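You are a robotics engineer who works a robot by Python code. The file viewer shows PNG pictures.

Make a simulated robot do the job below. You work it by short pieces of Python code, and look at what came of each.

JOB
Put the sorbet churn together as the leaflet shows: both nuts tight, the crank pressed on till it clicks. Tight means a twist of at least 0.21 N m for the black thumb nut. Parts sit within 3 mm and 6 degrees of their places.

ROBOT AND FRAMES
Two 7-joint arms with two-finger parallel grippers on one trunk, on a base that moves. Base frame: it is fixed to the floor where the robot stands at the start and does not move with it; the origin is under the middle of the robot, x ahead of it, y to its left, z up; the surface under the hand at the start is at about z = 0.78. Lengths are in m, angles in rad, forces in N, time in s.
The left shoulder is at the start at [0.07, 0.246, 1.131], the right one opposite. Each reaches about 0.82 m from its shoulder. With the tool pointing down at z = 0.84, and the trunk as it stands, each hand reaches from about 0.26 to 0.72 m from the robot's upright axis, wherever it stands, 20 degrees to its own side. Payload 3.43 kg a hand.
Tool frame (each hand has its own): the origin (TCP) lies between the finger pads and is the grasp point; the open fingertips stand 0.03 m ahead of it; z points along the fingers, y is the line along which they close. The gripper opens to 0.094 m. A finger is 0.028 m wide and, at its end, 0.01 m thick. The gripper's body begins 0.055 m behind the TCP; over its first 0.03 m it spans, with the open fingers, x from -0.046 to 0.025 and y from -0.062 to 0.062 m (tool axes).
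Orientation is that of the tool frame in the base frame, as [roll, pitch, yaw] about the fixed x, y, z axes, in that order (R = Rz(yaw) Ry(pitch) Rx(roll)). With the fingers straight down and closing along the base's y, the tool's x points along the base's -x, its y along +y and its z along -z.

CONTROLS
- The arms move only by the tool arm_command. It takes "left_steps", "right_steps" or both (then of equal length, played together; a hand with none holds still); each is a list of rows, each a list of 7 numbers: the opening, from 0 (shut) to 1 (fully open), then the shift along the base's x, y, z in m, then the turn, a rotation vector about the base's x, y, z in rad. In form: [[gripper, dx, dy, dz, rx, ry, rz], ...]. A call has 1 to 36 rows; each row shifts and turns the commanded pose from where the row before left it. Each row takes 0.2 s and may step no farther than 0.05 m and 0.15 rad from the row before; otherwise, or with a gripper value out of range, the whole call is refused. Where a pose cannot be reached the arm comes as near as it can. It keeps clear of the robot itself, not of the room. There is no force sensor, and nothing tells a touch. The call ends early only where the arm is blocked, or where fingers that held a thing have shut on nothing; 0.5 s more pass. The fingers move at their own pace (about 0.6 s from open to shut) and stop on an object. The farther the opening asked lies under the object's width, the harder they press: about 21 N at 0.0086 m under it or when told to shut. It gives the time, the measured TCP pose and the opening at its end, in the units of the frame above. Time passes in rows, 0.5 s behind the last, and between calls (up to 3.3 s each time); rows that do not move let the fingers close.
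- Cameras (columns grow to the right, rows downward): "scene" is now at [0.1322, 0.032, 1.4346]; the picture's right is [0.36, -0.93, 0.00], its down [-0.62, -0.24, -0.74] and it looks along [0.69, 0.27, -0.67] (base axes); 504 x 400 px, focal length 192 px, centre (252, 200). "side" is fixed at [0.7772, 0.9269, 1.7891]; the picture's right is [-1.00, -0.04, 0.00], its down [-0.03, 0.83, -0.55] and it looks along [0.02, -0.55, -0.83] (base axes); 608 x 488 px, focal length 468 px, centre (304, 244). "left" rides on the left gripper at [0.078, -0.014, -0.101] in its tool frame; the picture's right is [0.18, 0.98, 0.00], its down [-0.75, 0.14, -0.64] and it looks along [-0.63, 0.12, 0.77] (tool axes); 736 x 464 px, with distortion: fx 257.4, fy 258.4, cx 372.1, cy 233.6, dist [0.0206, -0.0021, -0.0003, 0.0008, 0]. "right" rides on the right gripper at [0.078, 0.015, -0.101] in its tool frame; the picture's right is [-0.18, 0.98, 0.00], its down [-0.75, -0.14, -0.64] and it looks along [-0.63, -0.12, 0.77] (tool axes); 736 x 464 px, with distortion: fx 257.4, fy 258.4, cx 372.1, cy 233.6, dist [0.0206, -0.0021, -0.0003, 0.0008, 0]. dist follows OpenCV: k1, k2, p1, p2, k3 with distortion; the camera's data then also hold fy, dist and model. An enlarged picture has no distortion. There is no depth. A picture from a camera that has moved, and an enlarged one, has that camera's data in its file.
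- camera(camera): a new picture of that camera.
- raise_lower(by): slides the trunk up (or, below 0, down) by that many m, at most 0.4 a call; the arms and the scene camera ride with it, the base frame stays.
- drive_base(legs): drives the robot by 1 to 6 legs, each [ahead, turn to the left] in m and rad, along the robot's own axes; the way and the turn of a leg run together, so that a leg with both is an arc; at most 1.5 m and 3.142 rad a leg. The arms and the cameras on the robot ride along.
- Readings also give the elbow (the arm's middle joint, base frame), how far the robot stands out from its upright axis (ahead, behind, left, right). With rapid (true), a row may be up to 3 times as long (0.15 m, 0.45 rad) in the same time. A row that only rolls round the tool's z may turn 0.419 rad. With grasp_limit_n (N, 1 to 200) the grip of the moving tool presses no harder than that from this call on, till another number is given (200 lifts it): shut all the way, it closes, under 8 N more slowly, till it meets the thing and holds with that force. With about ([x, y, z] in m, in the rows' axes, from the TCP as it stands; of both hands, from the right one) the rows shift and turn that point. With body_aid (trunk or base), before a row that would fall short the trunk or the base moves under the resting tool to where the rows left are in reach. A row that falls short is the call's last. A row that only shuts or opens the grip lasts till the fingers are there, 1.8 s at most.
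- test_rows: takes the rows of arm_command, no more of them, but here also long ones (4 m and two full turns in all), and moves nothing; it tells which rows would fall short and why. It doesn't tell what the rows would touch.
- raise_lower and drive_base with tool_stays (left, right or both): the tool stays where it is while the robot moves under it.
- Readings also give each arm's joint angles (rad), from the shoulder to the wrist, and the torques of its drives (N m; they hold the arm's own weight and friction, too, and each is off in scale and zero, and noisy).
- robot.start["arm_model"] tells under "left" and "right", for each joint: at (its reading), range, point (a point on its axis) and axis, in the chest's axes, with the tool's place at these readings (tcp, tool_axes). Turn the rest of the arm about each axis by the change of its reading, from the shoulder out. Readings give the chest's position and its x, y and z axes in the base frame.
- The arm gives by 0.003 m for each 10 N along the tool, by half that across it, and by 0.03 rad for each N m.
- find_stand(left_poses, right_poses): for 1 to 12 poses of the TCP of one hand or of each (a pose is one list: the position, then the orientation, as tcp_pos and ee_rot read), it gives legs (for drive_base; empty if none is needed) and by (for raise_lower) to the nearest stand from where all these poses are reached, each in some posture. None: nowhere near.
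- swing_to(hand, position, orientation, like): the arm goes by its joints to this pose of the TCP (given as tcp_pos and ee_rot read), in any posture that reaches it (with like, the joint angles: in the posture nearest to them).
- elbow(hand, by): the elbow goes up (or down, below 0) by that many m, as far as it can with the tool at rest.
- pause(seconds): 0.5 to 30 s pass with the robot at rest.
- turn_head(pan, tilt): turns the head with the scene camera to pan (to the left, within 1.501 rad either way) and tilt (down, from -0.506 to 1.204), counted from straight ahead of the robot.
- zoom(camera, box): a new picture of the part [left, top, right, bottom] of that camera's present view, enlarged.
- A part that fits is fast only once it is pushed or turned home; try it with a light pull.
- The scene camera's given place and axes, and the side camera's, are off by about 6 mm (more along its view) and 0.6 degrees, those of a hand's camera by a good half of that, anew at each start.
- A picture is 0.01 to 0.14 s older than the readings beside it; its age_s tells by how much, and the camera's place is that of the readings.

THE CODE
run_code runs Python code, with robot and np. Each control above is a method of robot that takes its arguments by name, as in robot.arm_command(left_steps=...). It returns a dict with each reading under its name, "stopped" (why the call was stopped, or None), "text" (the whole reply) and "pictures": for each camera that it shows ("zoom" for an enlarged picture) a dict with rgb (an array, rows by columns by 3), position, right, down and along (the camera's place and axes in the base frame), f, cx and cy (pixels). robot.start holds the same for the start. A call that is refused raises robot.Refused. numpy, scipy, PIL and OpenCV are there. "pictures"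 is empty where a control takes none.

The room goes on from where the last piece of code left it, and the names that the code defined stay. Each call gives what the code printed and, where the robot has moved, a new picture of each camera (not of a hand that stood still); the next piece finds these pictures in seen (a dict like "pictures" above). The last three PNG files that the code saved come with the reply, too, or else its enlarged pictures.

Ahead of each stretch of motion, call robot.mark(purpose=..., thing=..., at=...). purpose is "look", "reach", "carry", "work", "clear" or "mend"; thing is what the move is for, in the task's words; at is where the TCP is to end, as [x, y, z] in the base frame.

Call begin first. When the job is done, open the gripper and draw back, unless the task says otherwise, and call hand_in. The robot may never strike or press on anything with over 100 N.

Request:
begin()

```text
The code runs in /workdir/runs/start0.
clock: 0.0
left_tcp_pos: [0.4372, 0.4036, 1.1614]
left_ee_rot: [3.141, 0.0, 3.14]
left_gripper_width: 0.094
left_joint angles: [2.918, -0.127, -0.559, 1.705, 0.695, -1.571, -0.126]
left_joint torques: [9.85, -3.12, -1.93, -6.5, 0.04, -0.19, -0.06]
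left_elbow: [0.1573, 0.2246, 1.4048]
right_tcp_pos: [0.5243, -0.0328, 1.1558]
right_ee_rot: [3.139, 0.001, 3.138]
right_gripper_width: 0.0943
right_joint angles: [2.412, 0.129, 0.948, 1.22, 1.915, 1.857, -2.936]
right_joint torques: [13.81, 1.52, 4.61, -6.28, 0.19, 0.06, 0.03]
right_elbow: [0.2764, -0.2591, 1.3378]
trunk travel left (down, up): [-0.711, 0.129]
robot x, y, heading: [-0.0013, -0.0034, -0.005]
stands out: [0.577, 0.272, 0.466, 0.338]
chest position: [0.0011, -0.0004, 1.1296]
chest axes: [[1.0, 0.0, -0.0001], [0.0, 1.0, -0.0001], [0.0001, 0.0001, 1.0]]
head pan, tilt: [0.372, 0.733]
at 0 s; pictures: scene, right, left, side
```

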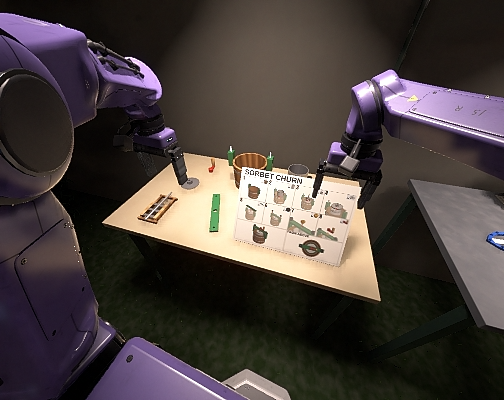

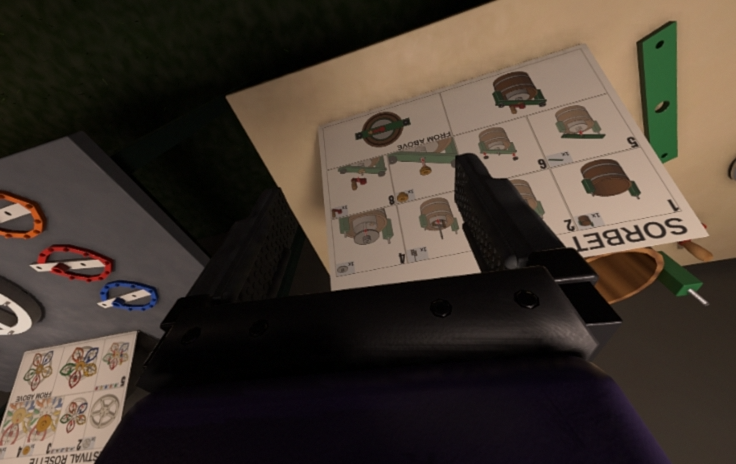

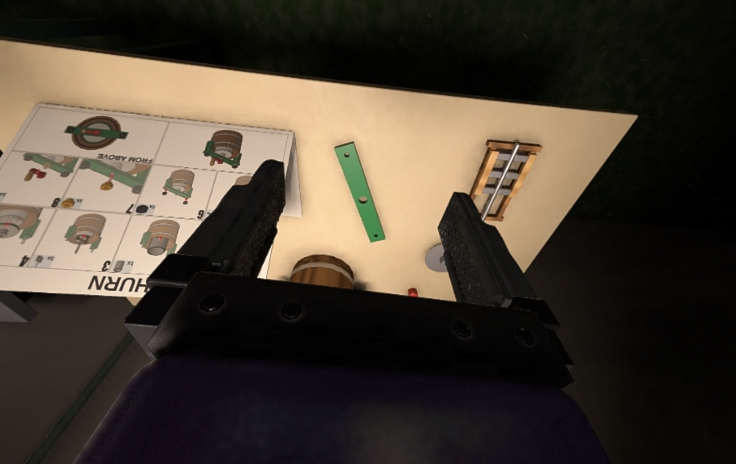

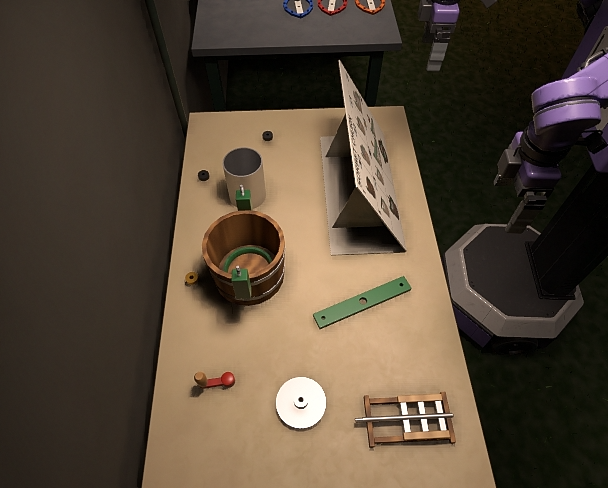

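```python
from PIL import Image
import cv2
def save(p,name,scale=1):
    im=Image.fromarray(p['rgb'] if isinstance(p,dict) else p)
    if scale!=1: im=im.resize((int(im.width*scale),int(im.height*scale)),Image.LANCZOS)
    im.save(name)
def zoom(cam,box,name=None):
    r=robot.zoom(camera=cam,box=box)
    p=r['pictures']['zoom']
    if name: save(p,name)
    return p
z1=zoom('scene',[228,160,368,272],'z1.png')
print(z1['rgb'].shape,{k:v for k,v in z1.items() if k!='rgb'})
print(robot.start.keys())
print(robot.start['arm_model'])
```

```text
(400, 504, 3) {'position': array([0.1322, 0.032 , 1.4346]), 'right': array([ 0.3627, -0.9319,  0.    ]), 'down': array([-0.6237, -0.2427, -0.743 ]), 'along': array([ 0.6925,  0.2695, -0.6692]), 'f': 684.8, 'cx': 87.7, 'cy': 142.9, 'age_s': 0.111}
dict_keys(['stopped', 'text', 'clock', 'left_tcp_pos', 'left_ee_rot', 'left_gripper_width', 'left_joint angles', 'left_joint torques', 'left_elbow', 'right_tcp_pos', 'right_ee_rot', 'right_gripper_width', 'right_joint angles', 'right_joint torques', 'right_elbow', 'trunk travel left (down, up)', 'robot x, y, heading', 'stands out', 'chest position', 'chest axes', 'head pan, tilt', 'pictures', 'arm_model'])
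{'left': {'at': [2.91819, -0.12689, -0.55938, 1.70466, 0.69482, -1.57027, -0.12636], 'range': [[-1.15192, 2.96706], [-0.40143, 2.56563], [-2.56563, 2.56563], [0.03491, 2.51327], [-2.86234, 2.86234], [-2.86234, 2.86234], [-3.00197, 3.00197]], 'point': [[0.0698, 0.177, 0.0001], [0.0698, 0.2462, 0.0001], [0.0889, 0.2352, 0.0841], [0.1584, 0.2251, 0.2766], [0.2543, 0.2811, 0.2777], [0.4373, 0.4036, 0.2208], [0.4373, 0.4036, 0.1658]], 'axis': [[0.0, -1.0, -0.0001], [-0.9752, 0.0, 0.2214], [-0.2196, 0.1266, -0.9673], [-0.4937, 0.8408, 0.2221], [-0.8046, -0.5385, 0.2502], [0.1089, -0.8592, 0.4999], [-0.0002, -0.0004, 1.0]], 'slides': [False, False, False, False, False, False, False], 'tcp': [0.4373, 0.4037, 0.0308], 'tool_axes': [[-1.0, 0.0002, -0.0002], [0.0002, 1.0, 0.0004], [0.0002, 0.0004, -1.0]]}, 'right': {'at': [2.41257, 0.12863, 0.94684, 1.21999, 1.91393, 1.85633, -2.93582], 'range': [[-1.15192, 2.96706], [-0.40143, 2.56563], [-2.56563, 2.56563], [0.03491, 2.51327], [-2.86234, 2.86234], [-2.86234, 2.86234], [-3.00197, 3.00197]], 'point': [[0.0698, -0.1772, 0.0001], [0.0698, -0.2464, 0.0001], [0.1272, -0.2575, 0.0643], [0.2761, -0.2596, 0.205], [0.3644, -0.1952, 0.2247], [0.5239, -0.0333, 0.216], [0.5239, -0.0333, 0.161]], 'axis': [[0.0, -1.0, -0.0001], [0.746, 0.0001, -0.666], [0.6605, -0.1283, 0.7398], [-0.5555, 0.5794, 0.5964], [0.7013, 0.7118, -0.0382], [-0.1753, 0.8486, -0.4992], [0.0, 0.0011, -1.0]], 'slides': [False, False, False, False, False, False, False], 'tcp': [0.5239, -0.0331, 0.026], 'tool_axes': [[-1.0, 0.0019, 0.0], [0.0019, 1.0, 0.0011], [0.0, 0.0011, -1.0]]}}
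at 0 s; pictures: z1.png
```

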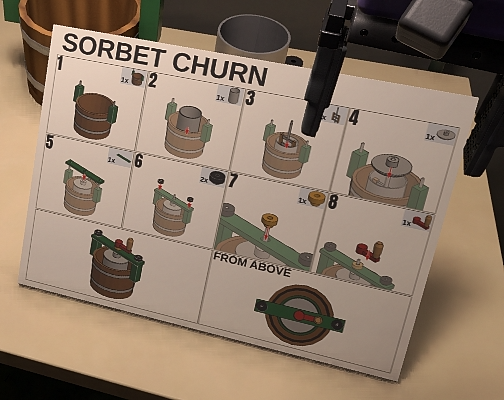

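```python
a=zoom('scene',[236,172,300,222]); b=zoom('scene',[290,180,360,235]); c=zoom('scene',[280,205,354,265]); d=zoom('scene',[232,195,300,250])
save(np.vstack([np.hstack([a['rgb'],b['rgb']]),np.hstack([d['rgb'],c['rgb']])]),'z1.png',1.6)
a=zoom('right',[315,100,485,280]); b=zoom('right',[470,50,690,240])
save(a['rgb'][::-1,::-1],'z2.png',2);save(b['rgb'][::-1,::-1],'z3.png',2)
```

```text
at 0 s; pictures: z1.png, z2.png, z3.png
```

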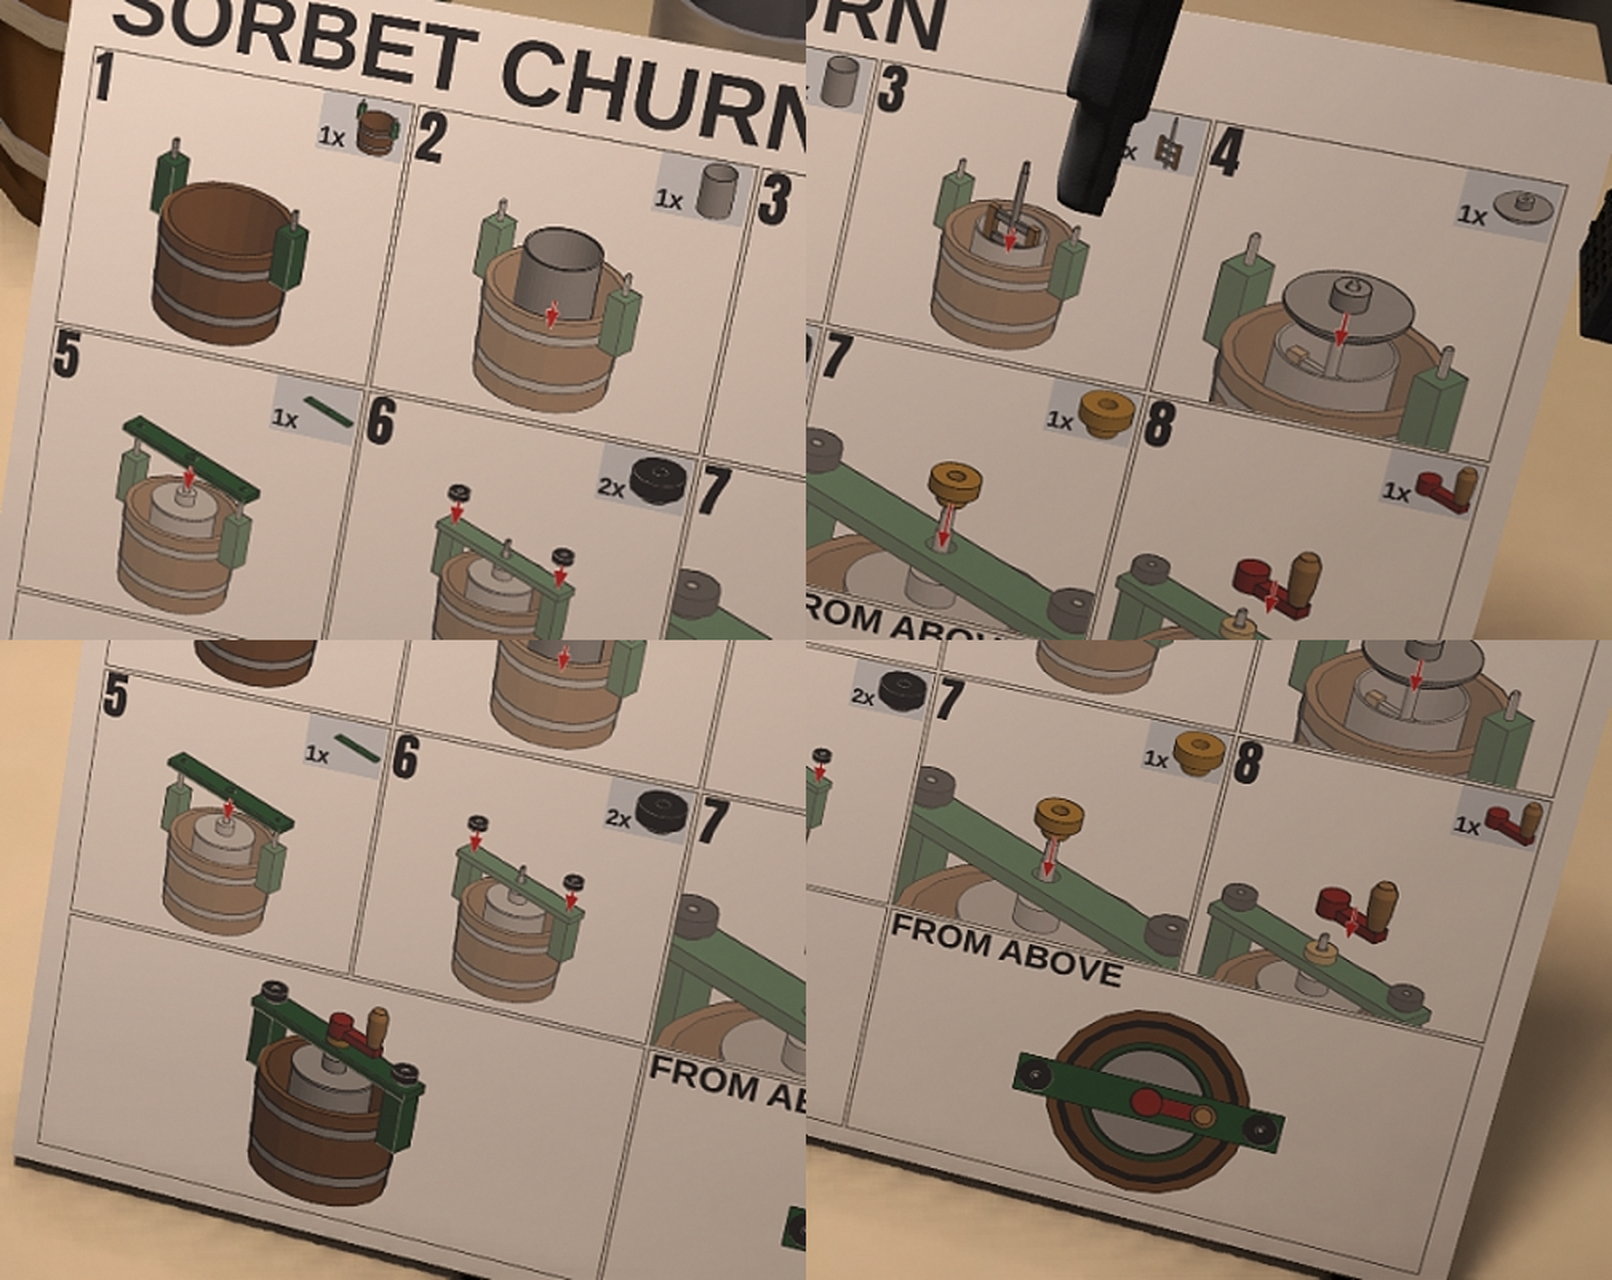

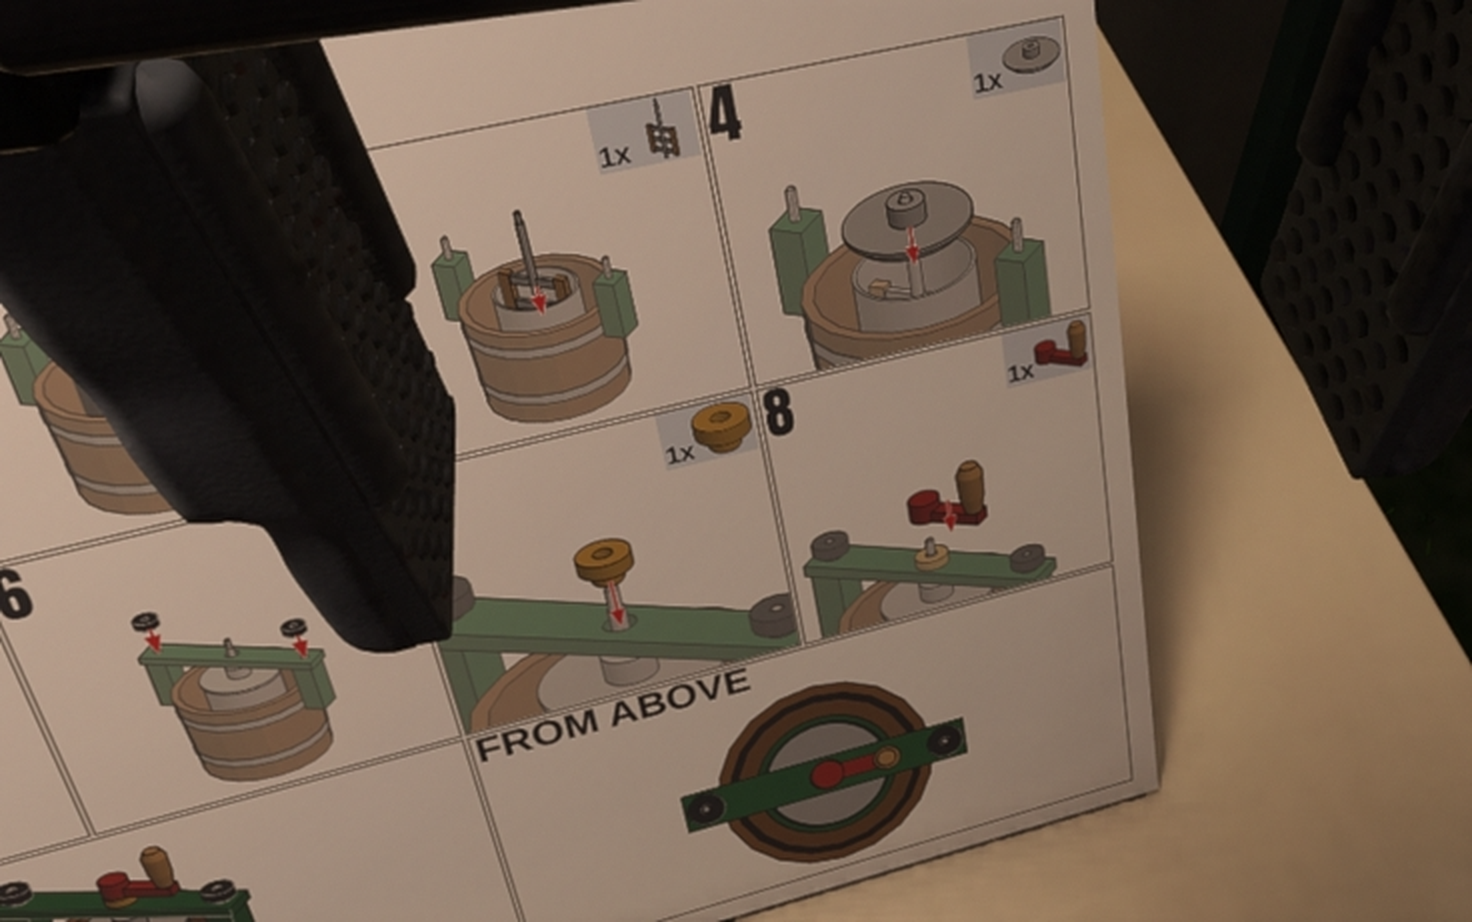

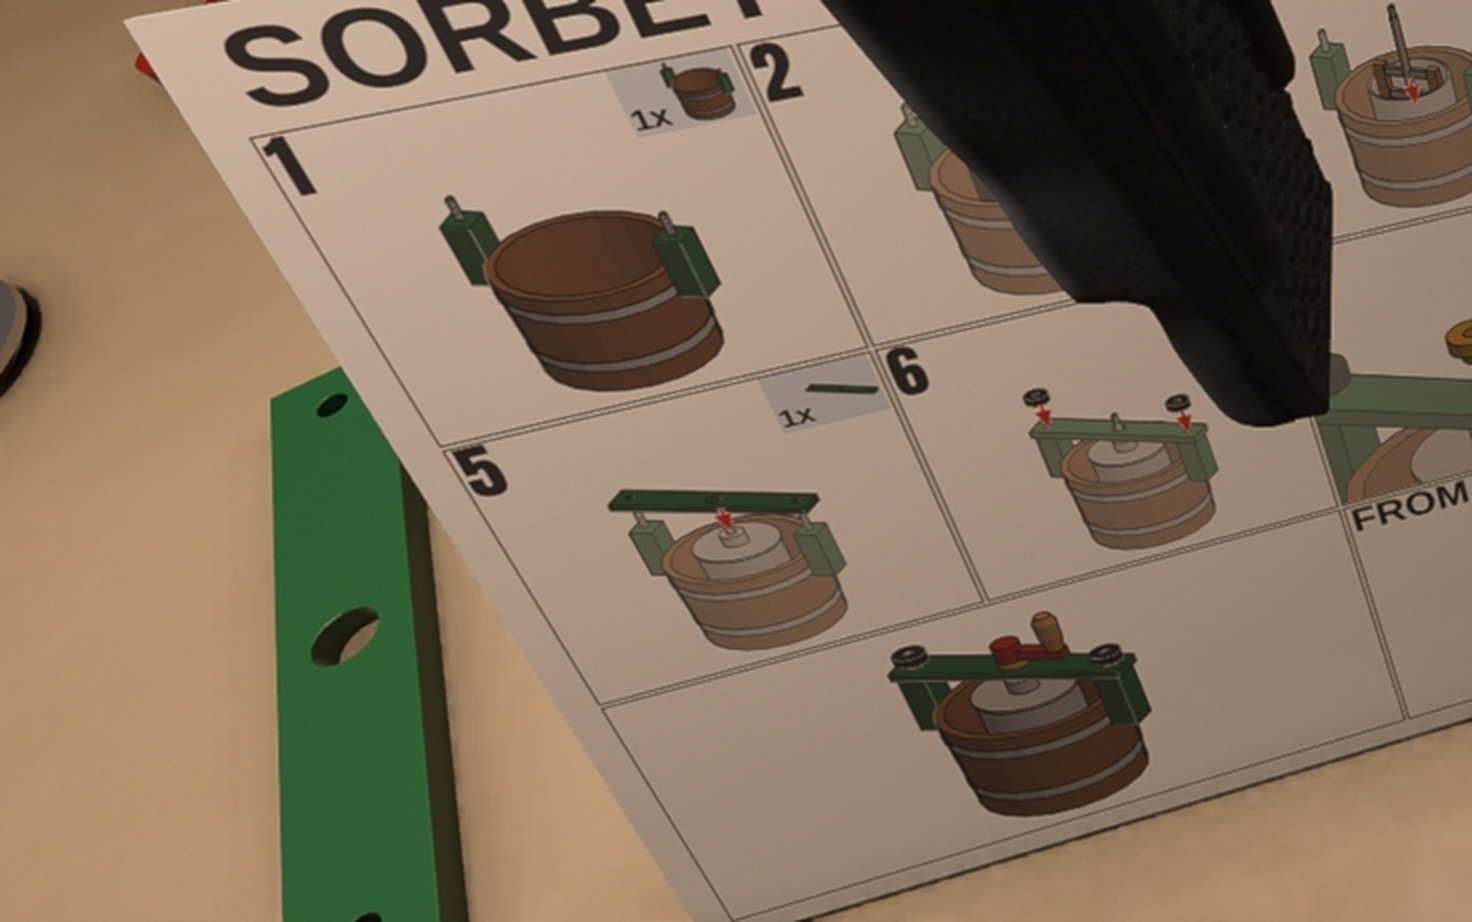

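```python
a=zoom('side',[175,190,315,320]); b=zoom('side',[185,115,305,215]); c=zoom('side',[180,345,340,445]); d=zoom('side',[345,370,465,465])
save(a,'z1.png',2);save(b,'z2.png',2)
save(np.hstack([c['rgb'],d['rgb']]),'z3.png',1.5)
Z=dict(tub=a,can=b,lid=c,dash=d)
for k,v in Z.items(): print(k,{kk:vv for kk,vv in v.items() if kk!='rgb'})
```

```text
tub {'position': array([0.7772, 0.9269, 1.7891]), 'right': array([-0.9992, -0.0401,  0.    ]), 'down': array([-0.0335,  0.8334, -0.5517]), 'along': array([ 0.0221, -0.5512, -0.8341]), 'f': 1758.2, 'cx': 525.5, 'cy': 202.7, 'age_s': 0.118}
can {'position': array([0.7772, 0.9269, 1.7891]), 'right': array([-0.9992, -0.0401,  0.    ]), 'down': array([-0.0335,  0.8334, -0.5517]), 'along': array([ 0.0221, -0.5512, -0.8341]), 'f': 2285.7, 'cx': 591.9, 'cy': 629.5, 'age_s': 0.118}
lid {'position': array([0.7772, 0.9269, 1.7891]), 'right': array([-0.9992, -0.0401,  0.    ]), 'down': array([-0.0335,  0.8334, -0.5517]), 'along': array([ 0.0221, -0.5512, -0.8341]), 'f': 1779.8, 'cx': 471.2, 'cy': -329.8, 'age_s': 0.118}
dash {'position': array([0.7772, 0.9269, 1.7891]), 'right': array([-0.9992, -0.0401,  0.    ]), 'down': array([-0.0335,  0.8334, -0.5517]), 'along': array([ 0.0221, -0.5512, -0.8341]), 'f': 2373.1, 'cx': -207.7, 'cy': -635.1, 'age_s': 0.118}
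at 0 s; pictures: z1.png, z2.png, z3.png
```

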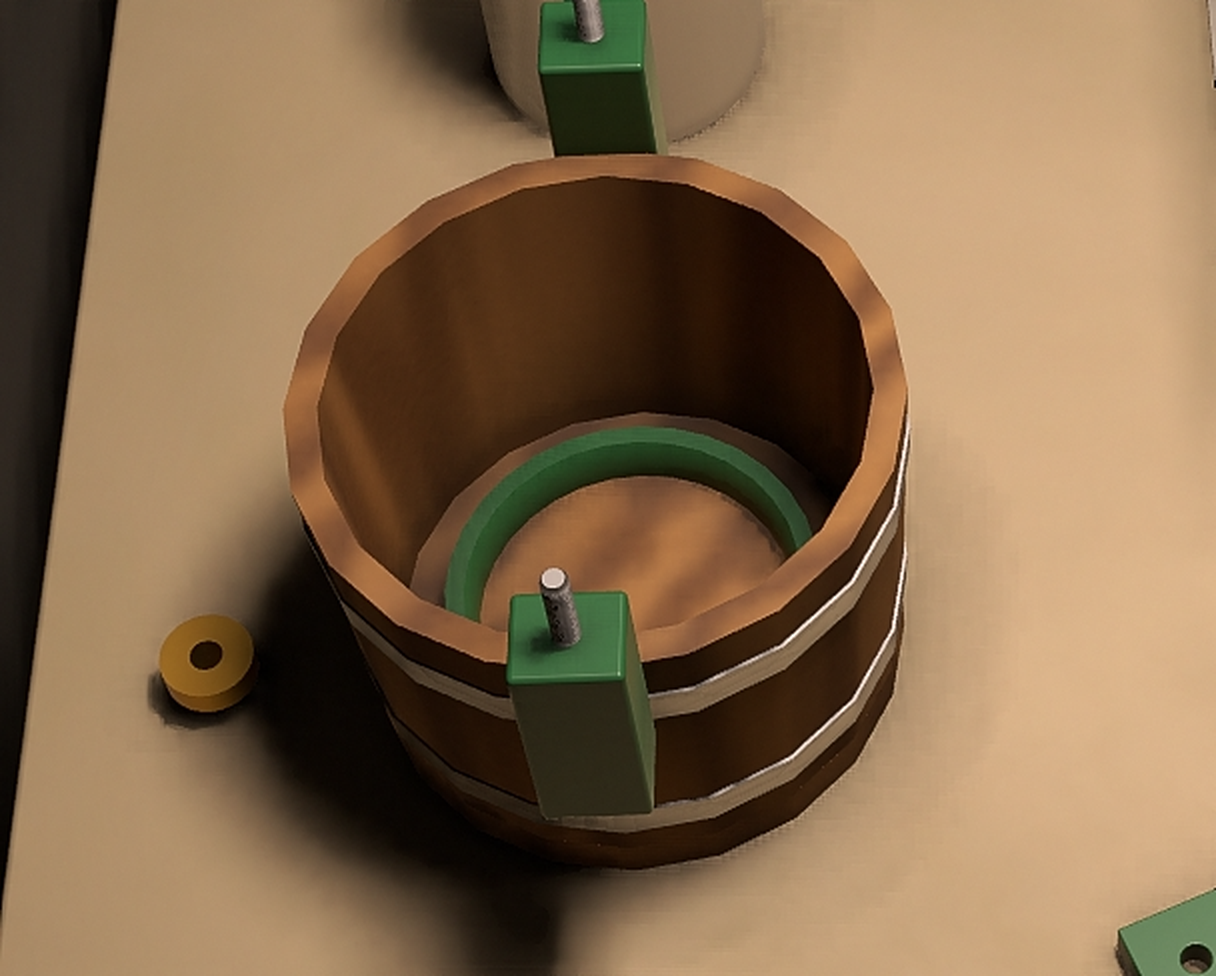

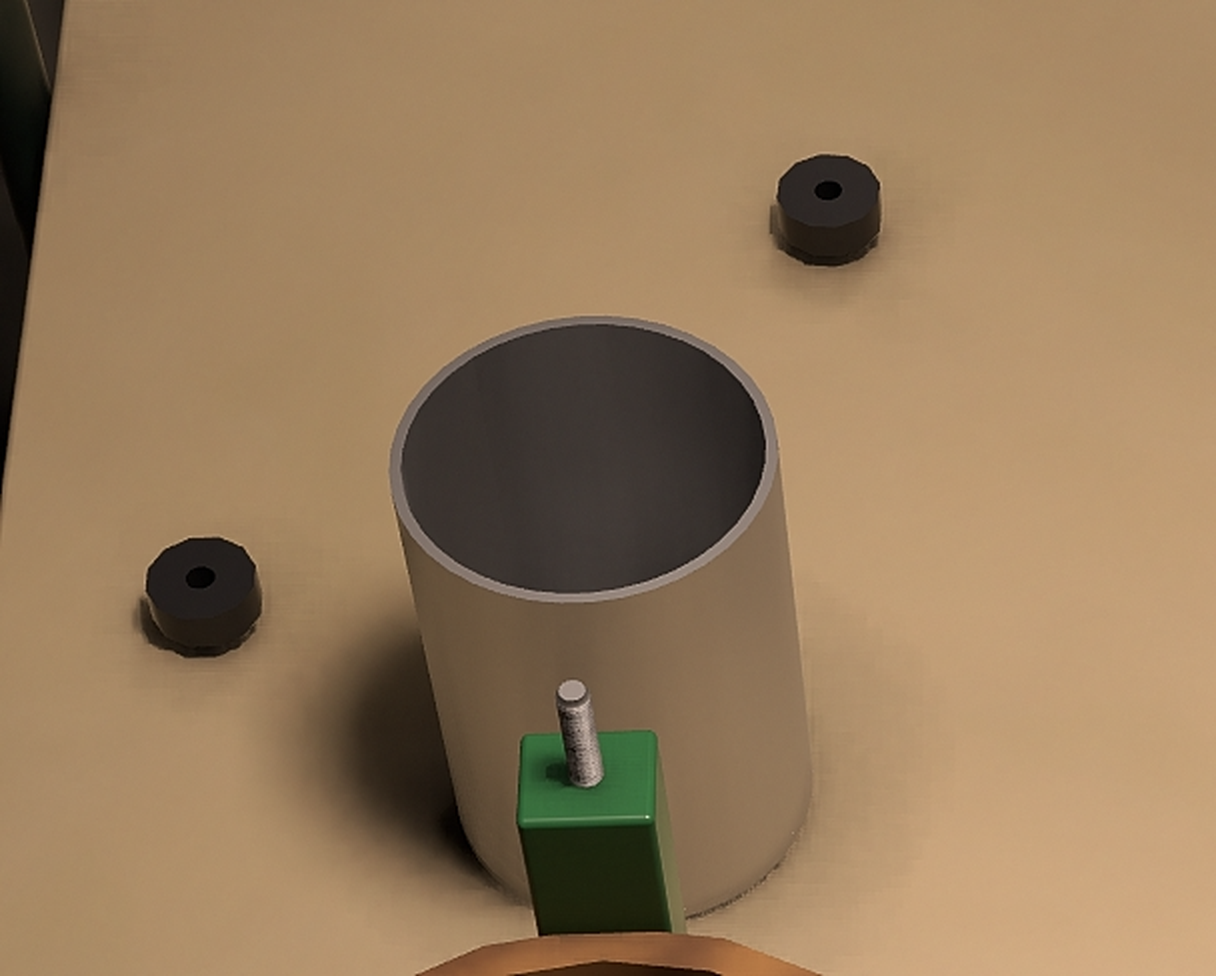

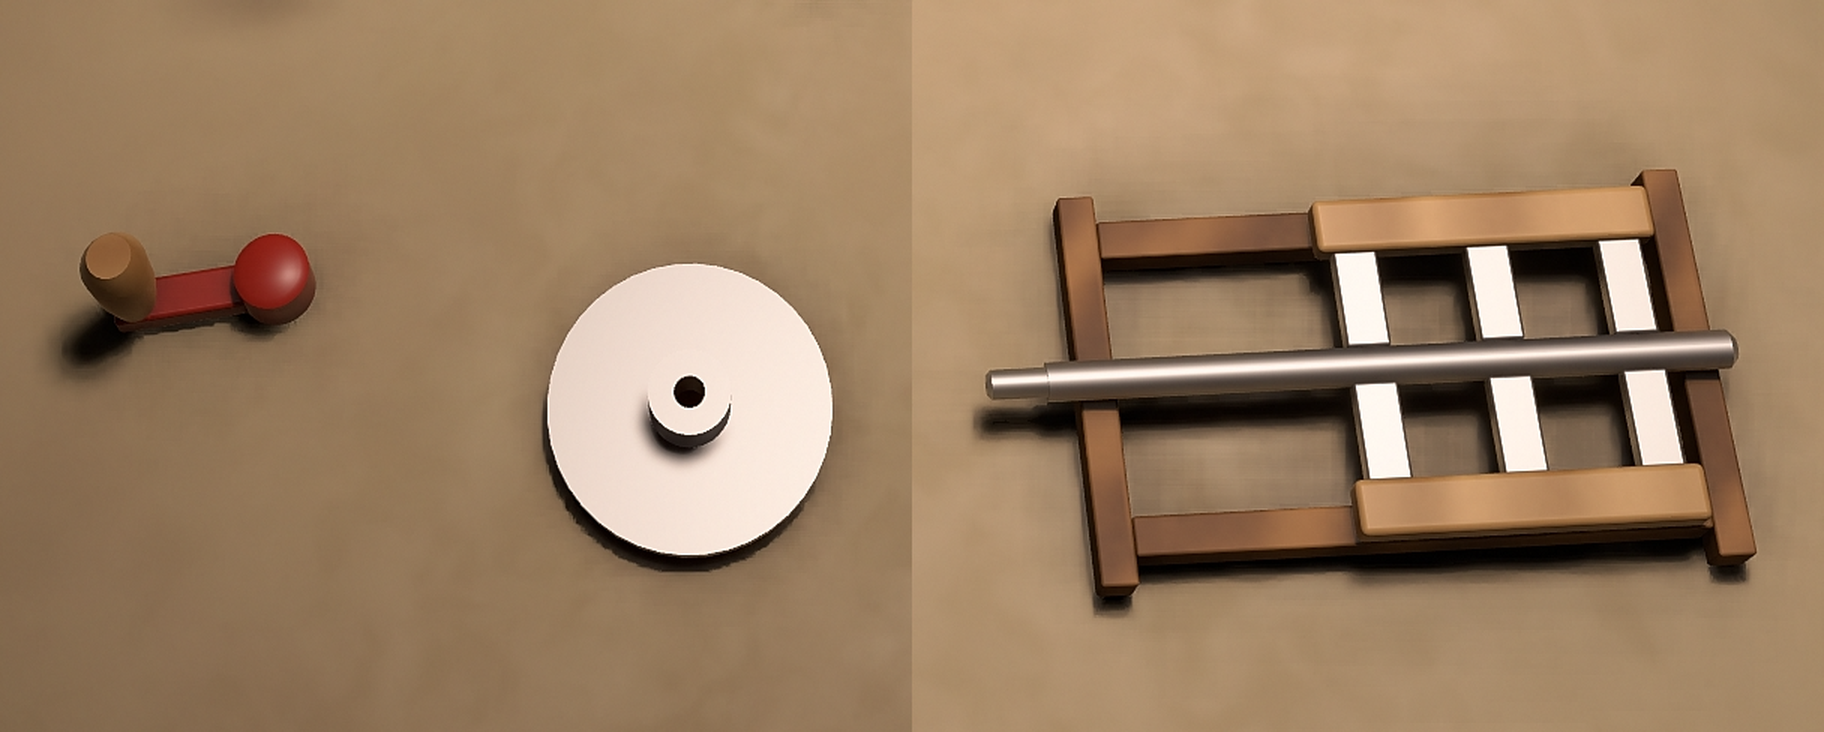

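```python
a=zoom('scene',[130,180,190,232]); b=zoom('scene',[175,145,235,200]); c=zoom('scene',[220,135,285,190]); d=zoom('scene',[190,185,245,240])
save(np.vstack([np.hstack([a['rgb'],b['rgb']]),np.hstack([d['rgb'],c['rgb']])]),'z1.png',1.6)
S=dict(dash=a,lid=b,tub=c,bar=d)
e=zoom('left',[440,125,570,235]); save(e,'z2.png',2)
f=zoom('left',[280,130,450,300]); save(f,'z3.png',2)
L=dict(dash=e,bar=f)
```

```text
at 0 s; pictures: z1.png, z2.png, z3.png
```

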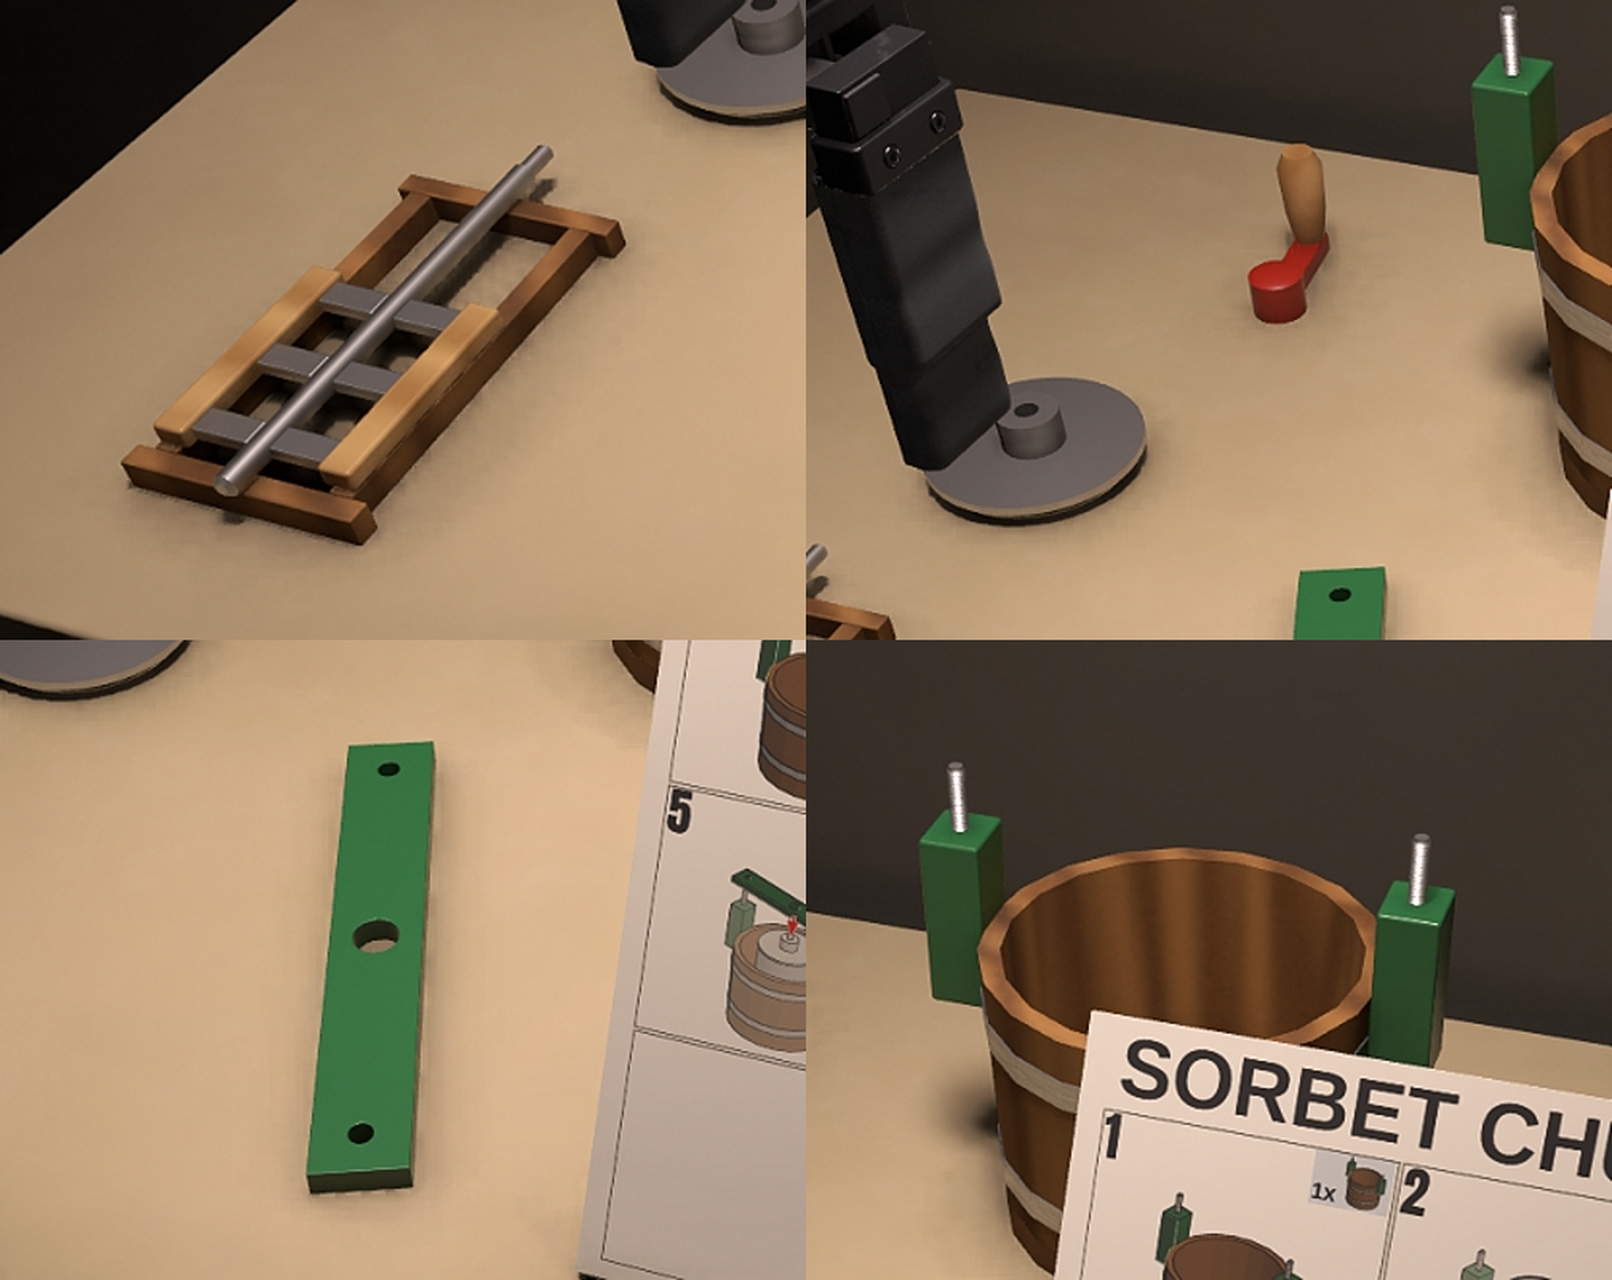

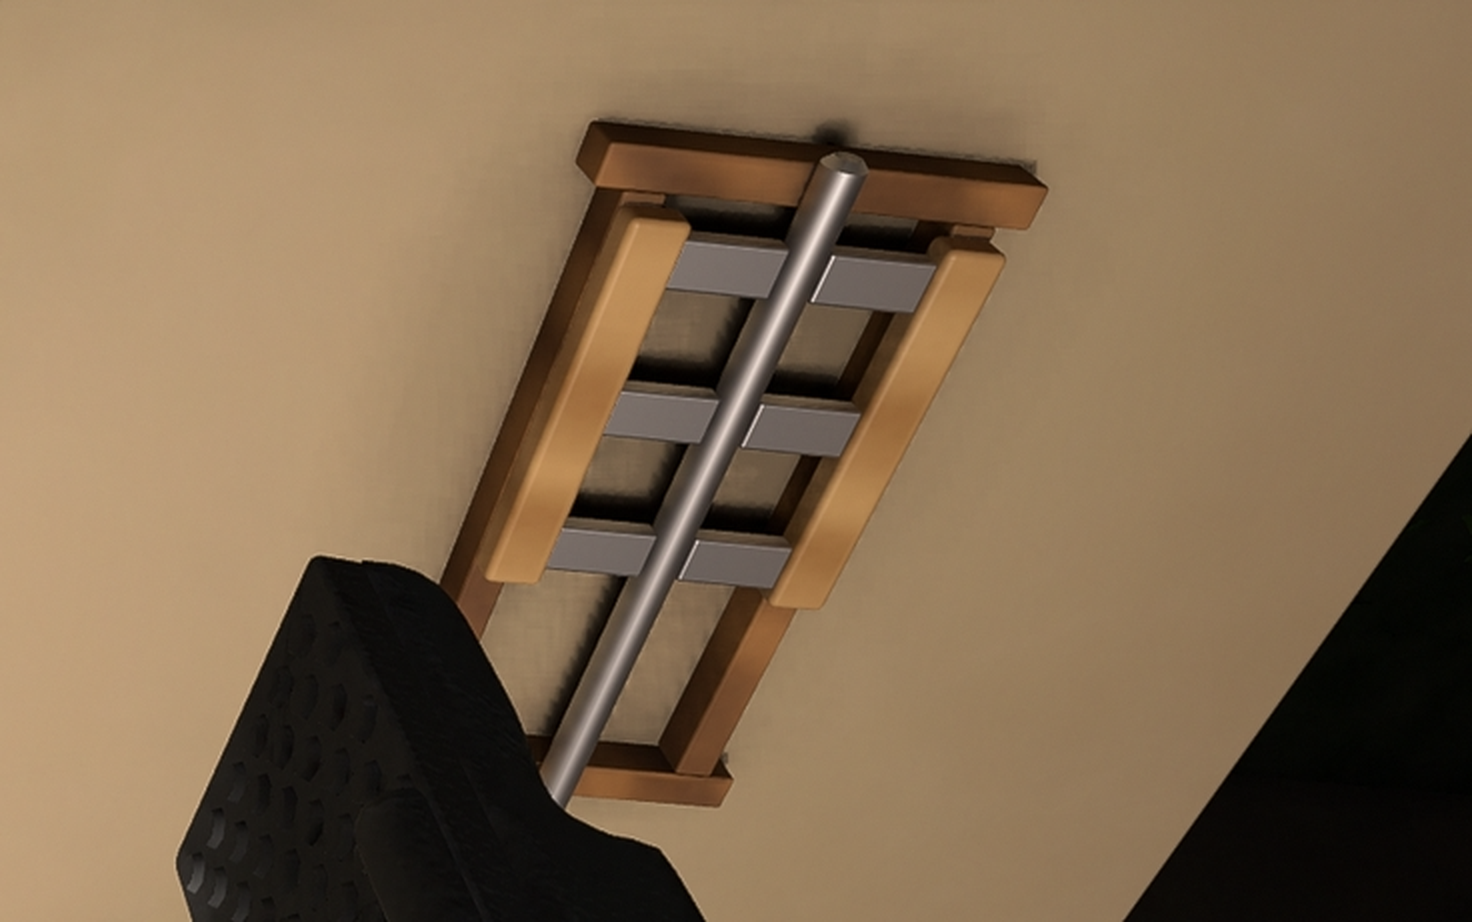

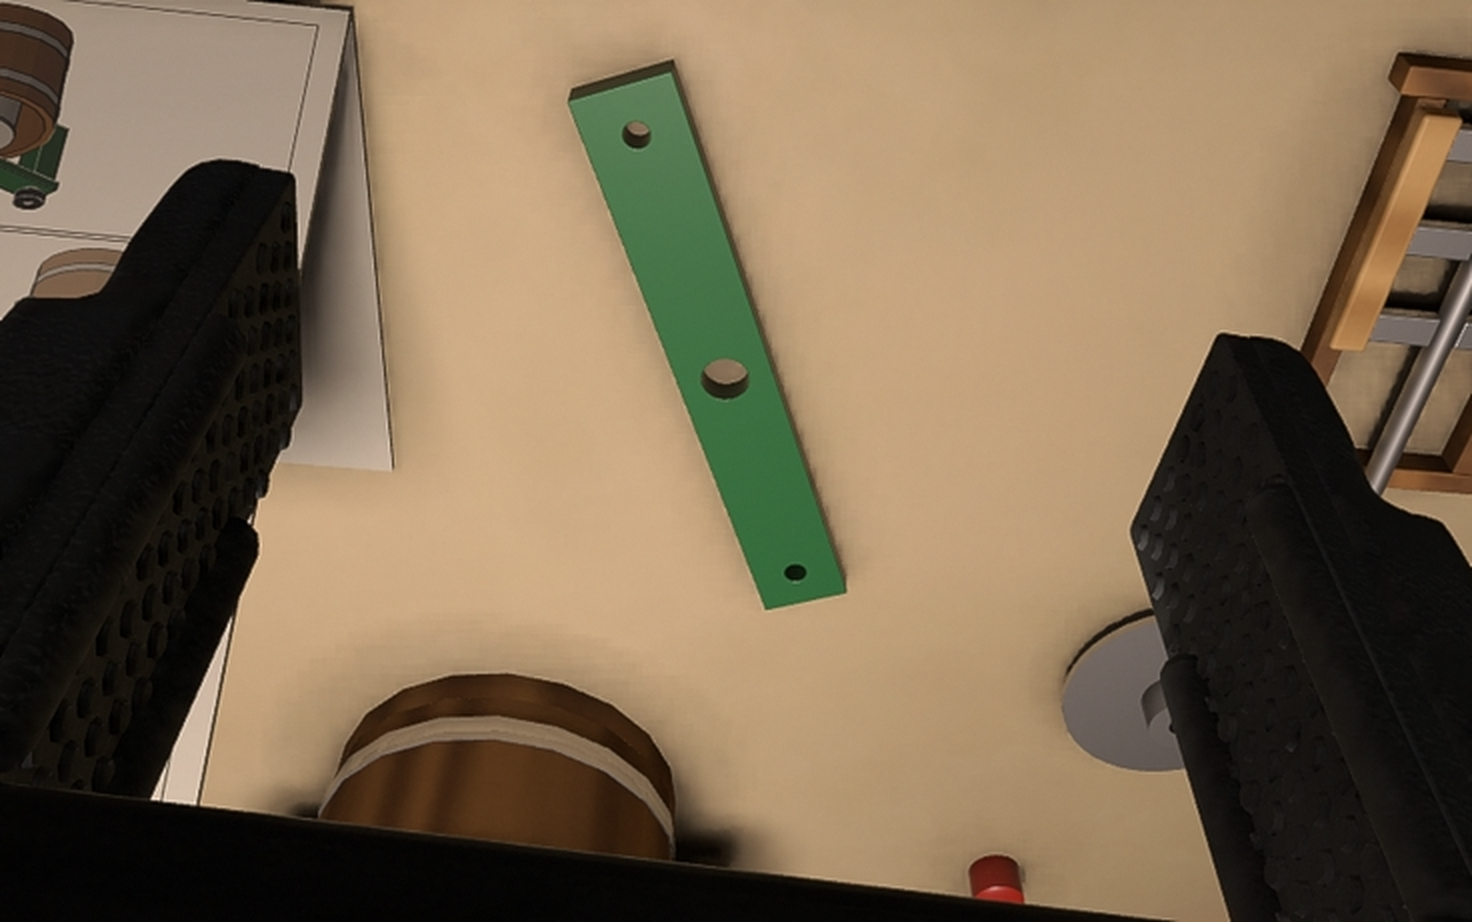

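```python
from scipy.spatial.transform import Rotation as Rot
from scipy.optimize import least_squares
np.set_printoptions(precision=4,suppress=True,linewidth=160)
def ray(p,u,v):
    if 'dist' in p and p.get('dist') is not None and np.any(np.array(p['dist'])!=0):
        K=np.array([[p['f'],0,p['cx']],[0,p.get('fy',p['f']),p['cy']],[0,0,1]])
        x,y=cv2.undistortPoints(np.array([[[u,v]]],float),K,np.array(p['dist'],float))[0,0]
    else:
        x=(u-p['cx'])/p['f']; y=(v-p['cy'])/p.get('fy',p['f'])
    d=np.array(p['right'])*x+np.array(p['down'])*y+np.array(p['along'])
    return np.array(p['position'],float),d/np.linalg.norm(d)
def onz(p,u,v,z):
    o,d=ray(p,u,v); return o+d*(z-o[2])/d[2]
def proj(p,X):
    X=np.atleast_2d(X)-np.array(p['position'])
    z=X@np.array(p['along']); x=X@np.array(p['right'])/z; y=X@np.array(p['down'])/z
    if p.get('dist') is not None:
        k1,k2,p1,p2,k3=p['dist']; r2=x*x+y*y; s=1+k1*r2+k2*r2*r2
        x,y=x*s+2*p1*x*y+p2*(r2+2*x*x),y*s+p1*(r2+2*y*y)+2*p2*x*y
    return np.stack([p['cx']+p['f']*x,p['cy']+p.get('fy',p['f'])*y],-1)
def tri(obs):
    A=np.zeros((3,3));b=np.zeros(3);rs=[ray(*o) for o in obs]
    for o,d in rs:
        M=np.eye(3)-np.outer(d,d);A+=M;b+=M@o
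    X=np.linalg.solve(A,b)
    return X,[round(float(np.linalg.norm(np.cross(X-o,d))),4) for o,d in rs]
def s4(name,u,v): # coordinates in the 2x2 scene mosaic
    u/=1.6;v/=1.6
    return (S[name],u%504,v%400)
g=zoom('side',[305,260,420,345]); Z['bar']=g; save(g,'z1.png',2)
F={}
F['studL']=[s4('tub',956,766),(Z['tub'],554/2,578/2)]
F['studR']=[s4('tub',1423,838),(Z['can'],572/2,690/2)]
F['studLb']=[s4('tub',960,828),(Z['tub'],566/2,636/2)]
F['studRb']=[s4('tub',1417,901),(Z['can'],587/2,777/2)]
F['lidhole']=[s4('lid',1026,410),(Z['lid'],689/1.5,391/1.5)]
F['crankhub']=[s4('lid',1276,274),(Z['lid'],272/1.5,272/1.5)]
F['crankknob']=[s4('lid',1296,151),(Z['lid'],109/1.5,256/1.5)]
F['dashbot']=[s4('dash',226,488),(Z['dash'],(1736-912)/1.5,349/1.5),(L['dash'],844/2,161/2)]
F['dashtop']=[s4('dash',546,151),(Z['dash'],(987-912)/1.5,384/1.5)]
for k,o in F.items(): print(k,*tri(o))
print(L['dash'].keys())
```

```text
studL [0.9282 0.458  0.9918] [0.0018, 0.0018]
studR [0.9436 0.2507 0.9916] [0.0005, 0.0005]
studLb [0.9284 0.4587 0.9622] [0.0019, 0.0019]
studRb [0.9435 0.2515 0.9621] [0.0001, 0.0001]
lidhole [0.7969 0.6614 0.8141] [0.0036, 0.0036]
crankhub [0.954  0.621  0.8038] [0.0038, 0.0038]
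crankknob [1.0049 0.6312 0.8463] [0.0031, 0.0031]
dashbot [0.4873 0.6779 0.8052] [0.0064, 0.0044, 0.0023]
dashtop [0.6867 0.6949 0.8041] [0.0039, 0.0039]
dict_keys(['position', 'right', 'down', 'along', 'f', 'cx', 'cy', 'age_s', 'rgb'])
at 0 s; pictures: z1.png
```

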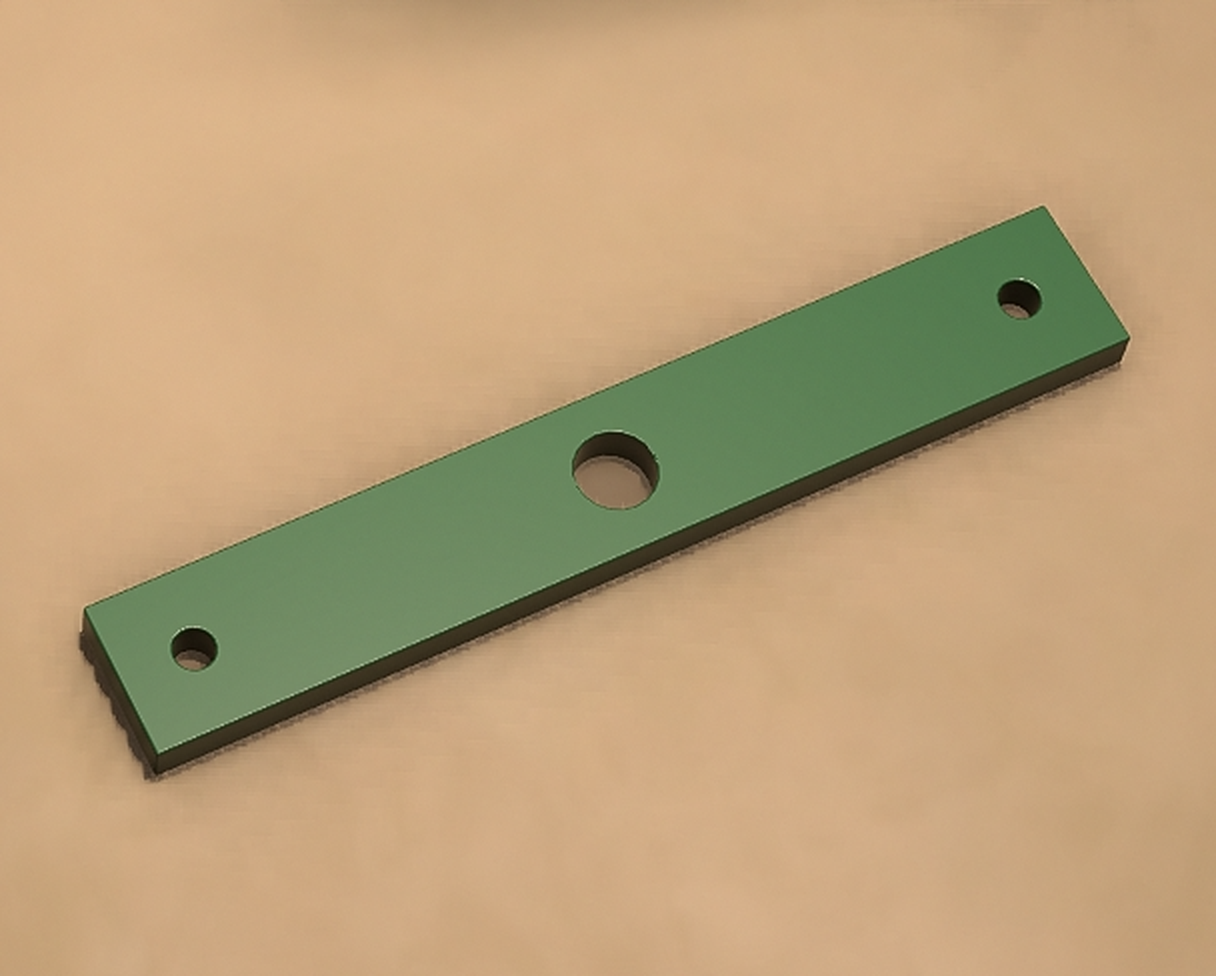

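```python
F['barA']=[s4('bar',361,1133),(Z['bar'],1019/2,299/2),(L['bar'],637/2,134/2)]
F['barC']=[s4('bar',376,935),(Z['bar'],616/2,470/2),(L['bar'],725/2,379/2)]
F['barB']=[s4('bar',389,769),(Z['bar'],194/2,649/2),(L['bar'],795/2,572/2)]
for k in ['barA','barC','barB']: print(k,*tri(F[k]))
sd=robot.start['pictures']['side']; sc=robot.start['pictures']['scene']
for n,uv in dict(t1=(190,112),t2=(404,106),t3=(494,487),t4=(143,487),lf1=(321,137),lf2=(331,254),lf3=(406,251)).items(): print(n,onz(sd,*uv,0.78))
print('leaf top L',tri([(sd,363,188),(sc,243,167)]),'R',tri([(sd,339,61),(sc,361,187)]))
print('nut1',onz(Z['can'],200/2,577/2,0.80),'nut2',onz(Z['can'],828/2,190/2,0.80),'bush',onz(Z['tub'],206/2,655/2,0.80))
for z in (0.91,0.92,0.93): print([onz(Z['can'],u/2,v/2,z) for u,v in [(389,470),(778,448),(596,316),(570,602)]])
a=zoom('side',[400,0,608,380]); save(a,'z1.png',2)
b=zoom('side',[300,40,460,270]); save(b,'z2.png',2); Z['leaf']=b
c=zoom('scene',[275,145,335,195]); save(c,'z3.png',2); S['can']=c
for z in (0.2,0.3): print(onz(sd,445,253,z),onz(sd,458,307,z),onz(sd,545,297,z),onz(sd,527,255,z))
```

```text
barA [0.5657 0.3786 0.7971] [0.0033, 0.0007, 0.0027]
barC [0.6587 0.4247 0.7964] [0.0034, 0.0011, 0.0023]
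barB [0.7519 0.471  0.795 ] [0.0034, 0.0013, 0.0022]
t1 [ 1.1857 -0.2274  0.78  ]
t2 [ 0.5047 -0.2832  0.78  ]
t3 [0.4164 0.8052 0.78  ]
t4 [1.0908 0.8323 0.78  ]
lf1 [ 0.7679 -0.132   0.78  ]
lf2 [0.734  0.2878 0.78  ]
lf3 [0.5424 0.271  0.78  ]
leaf top L (array([0.6842, 0.2877, 1.0476]), [0.0059, 0.0059]) R (array([ 0.7286, -0.1241,  1.046 ]), [0.0037, 0.0037])
nut1 [1.0958 0.0495 0.8   ] nut2 [ 0.9283 -0.1153  0.8   ] bush [1.0715 0.3805 0.8   ]
[array([1.0171, 0.1083, 0.91  ]), array([0.9166, 0.0964, 0.91  ]), array([0.9694, 0.0506, 0.91  ]), array([0.9648, 0.1517, 0.91  ])]
[array([1.0143, 0.1176, 0.92  ]), array([0.915 , 0.1059, 0.92  ]), array([0.9672, 0.0606, 0.92  ]), array([0.9627, 0.1605, 0.92  ])]
[array([1.0116, 0.1269, 0.93  ]), array([0.9134, 0.1153, 0.93  ]), array([0.965 , 0.0706, 0.93  ]), array([0.9605, 0.1693, 0.93  ])]
[ 0.2517 -0.1026  0.2   ] [0.2332 0.1356 0.2   ] [-0.1016  0.0805  0.2   ] [-0.0753 -0.1063  0.2   ]
[ 0.2848 -0.0378  0.3   ] [0.2675 0.1854 0.3   ] [-0.0463  0.1337  0.3   ] [-0.0216 -0.0412  0.3   ]
at 0 s; pictures: z1.png, z2.png, z3.png
```

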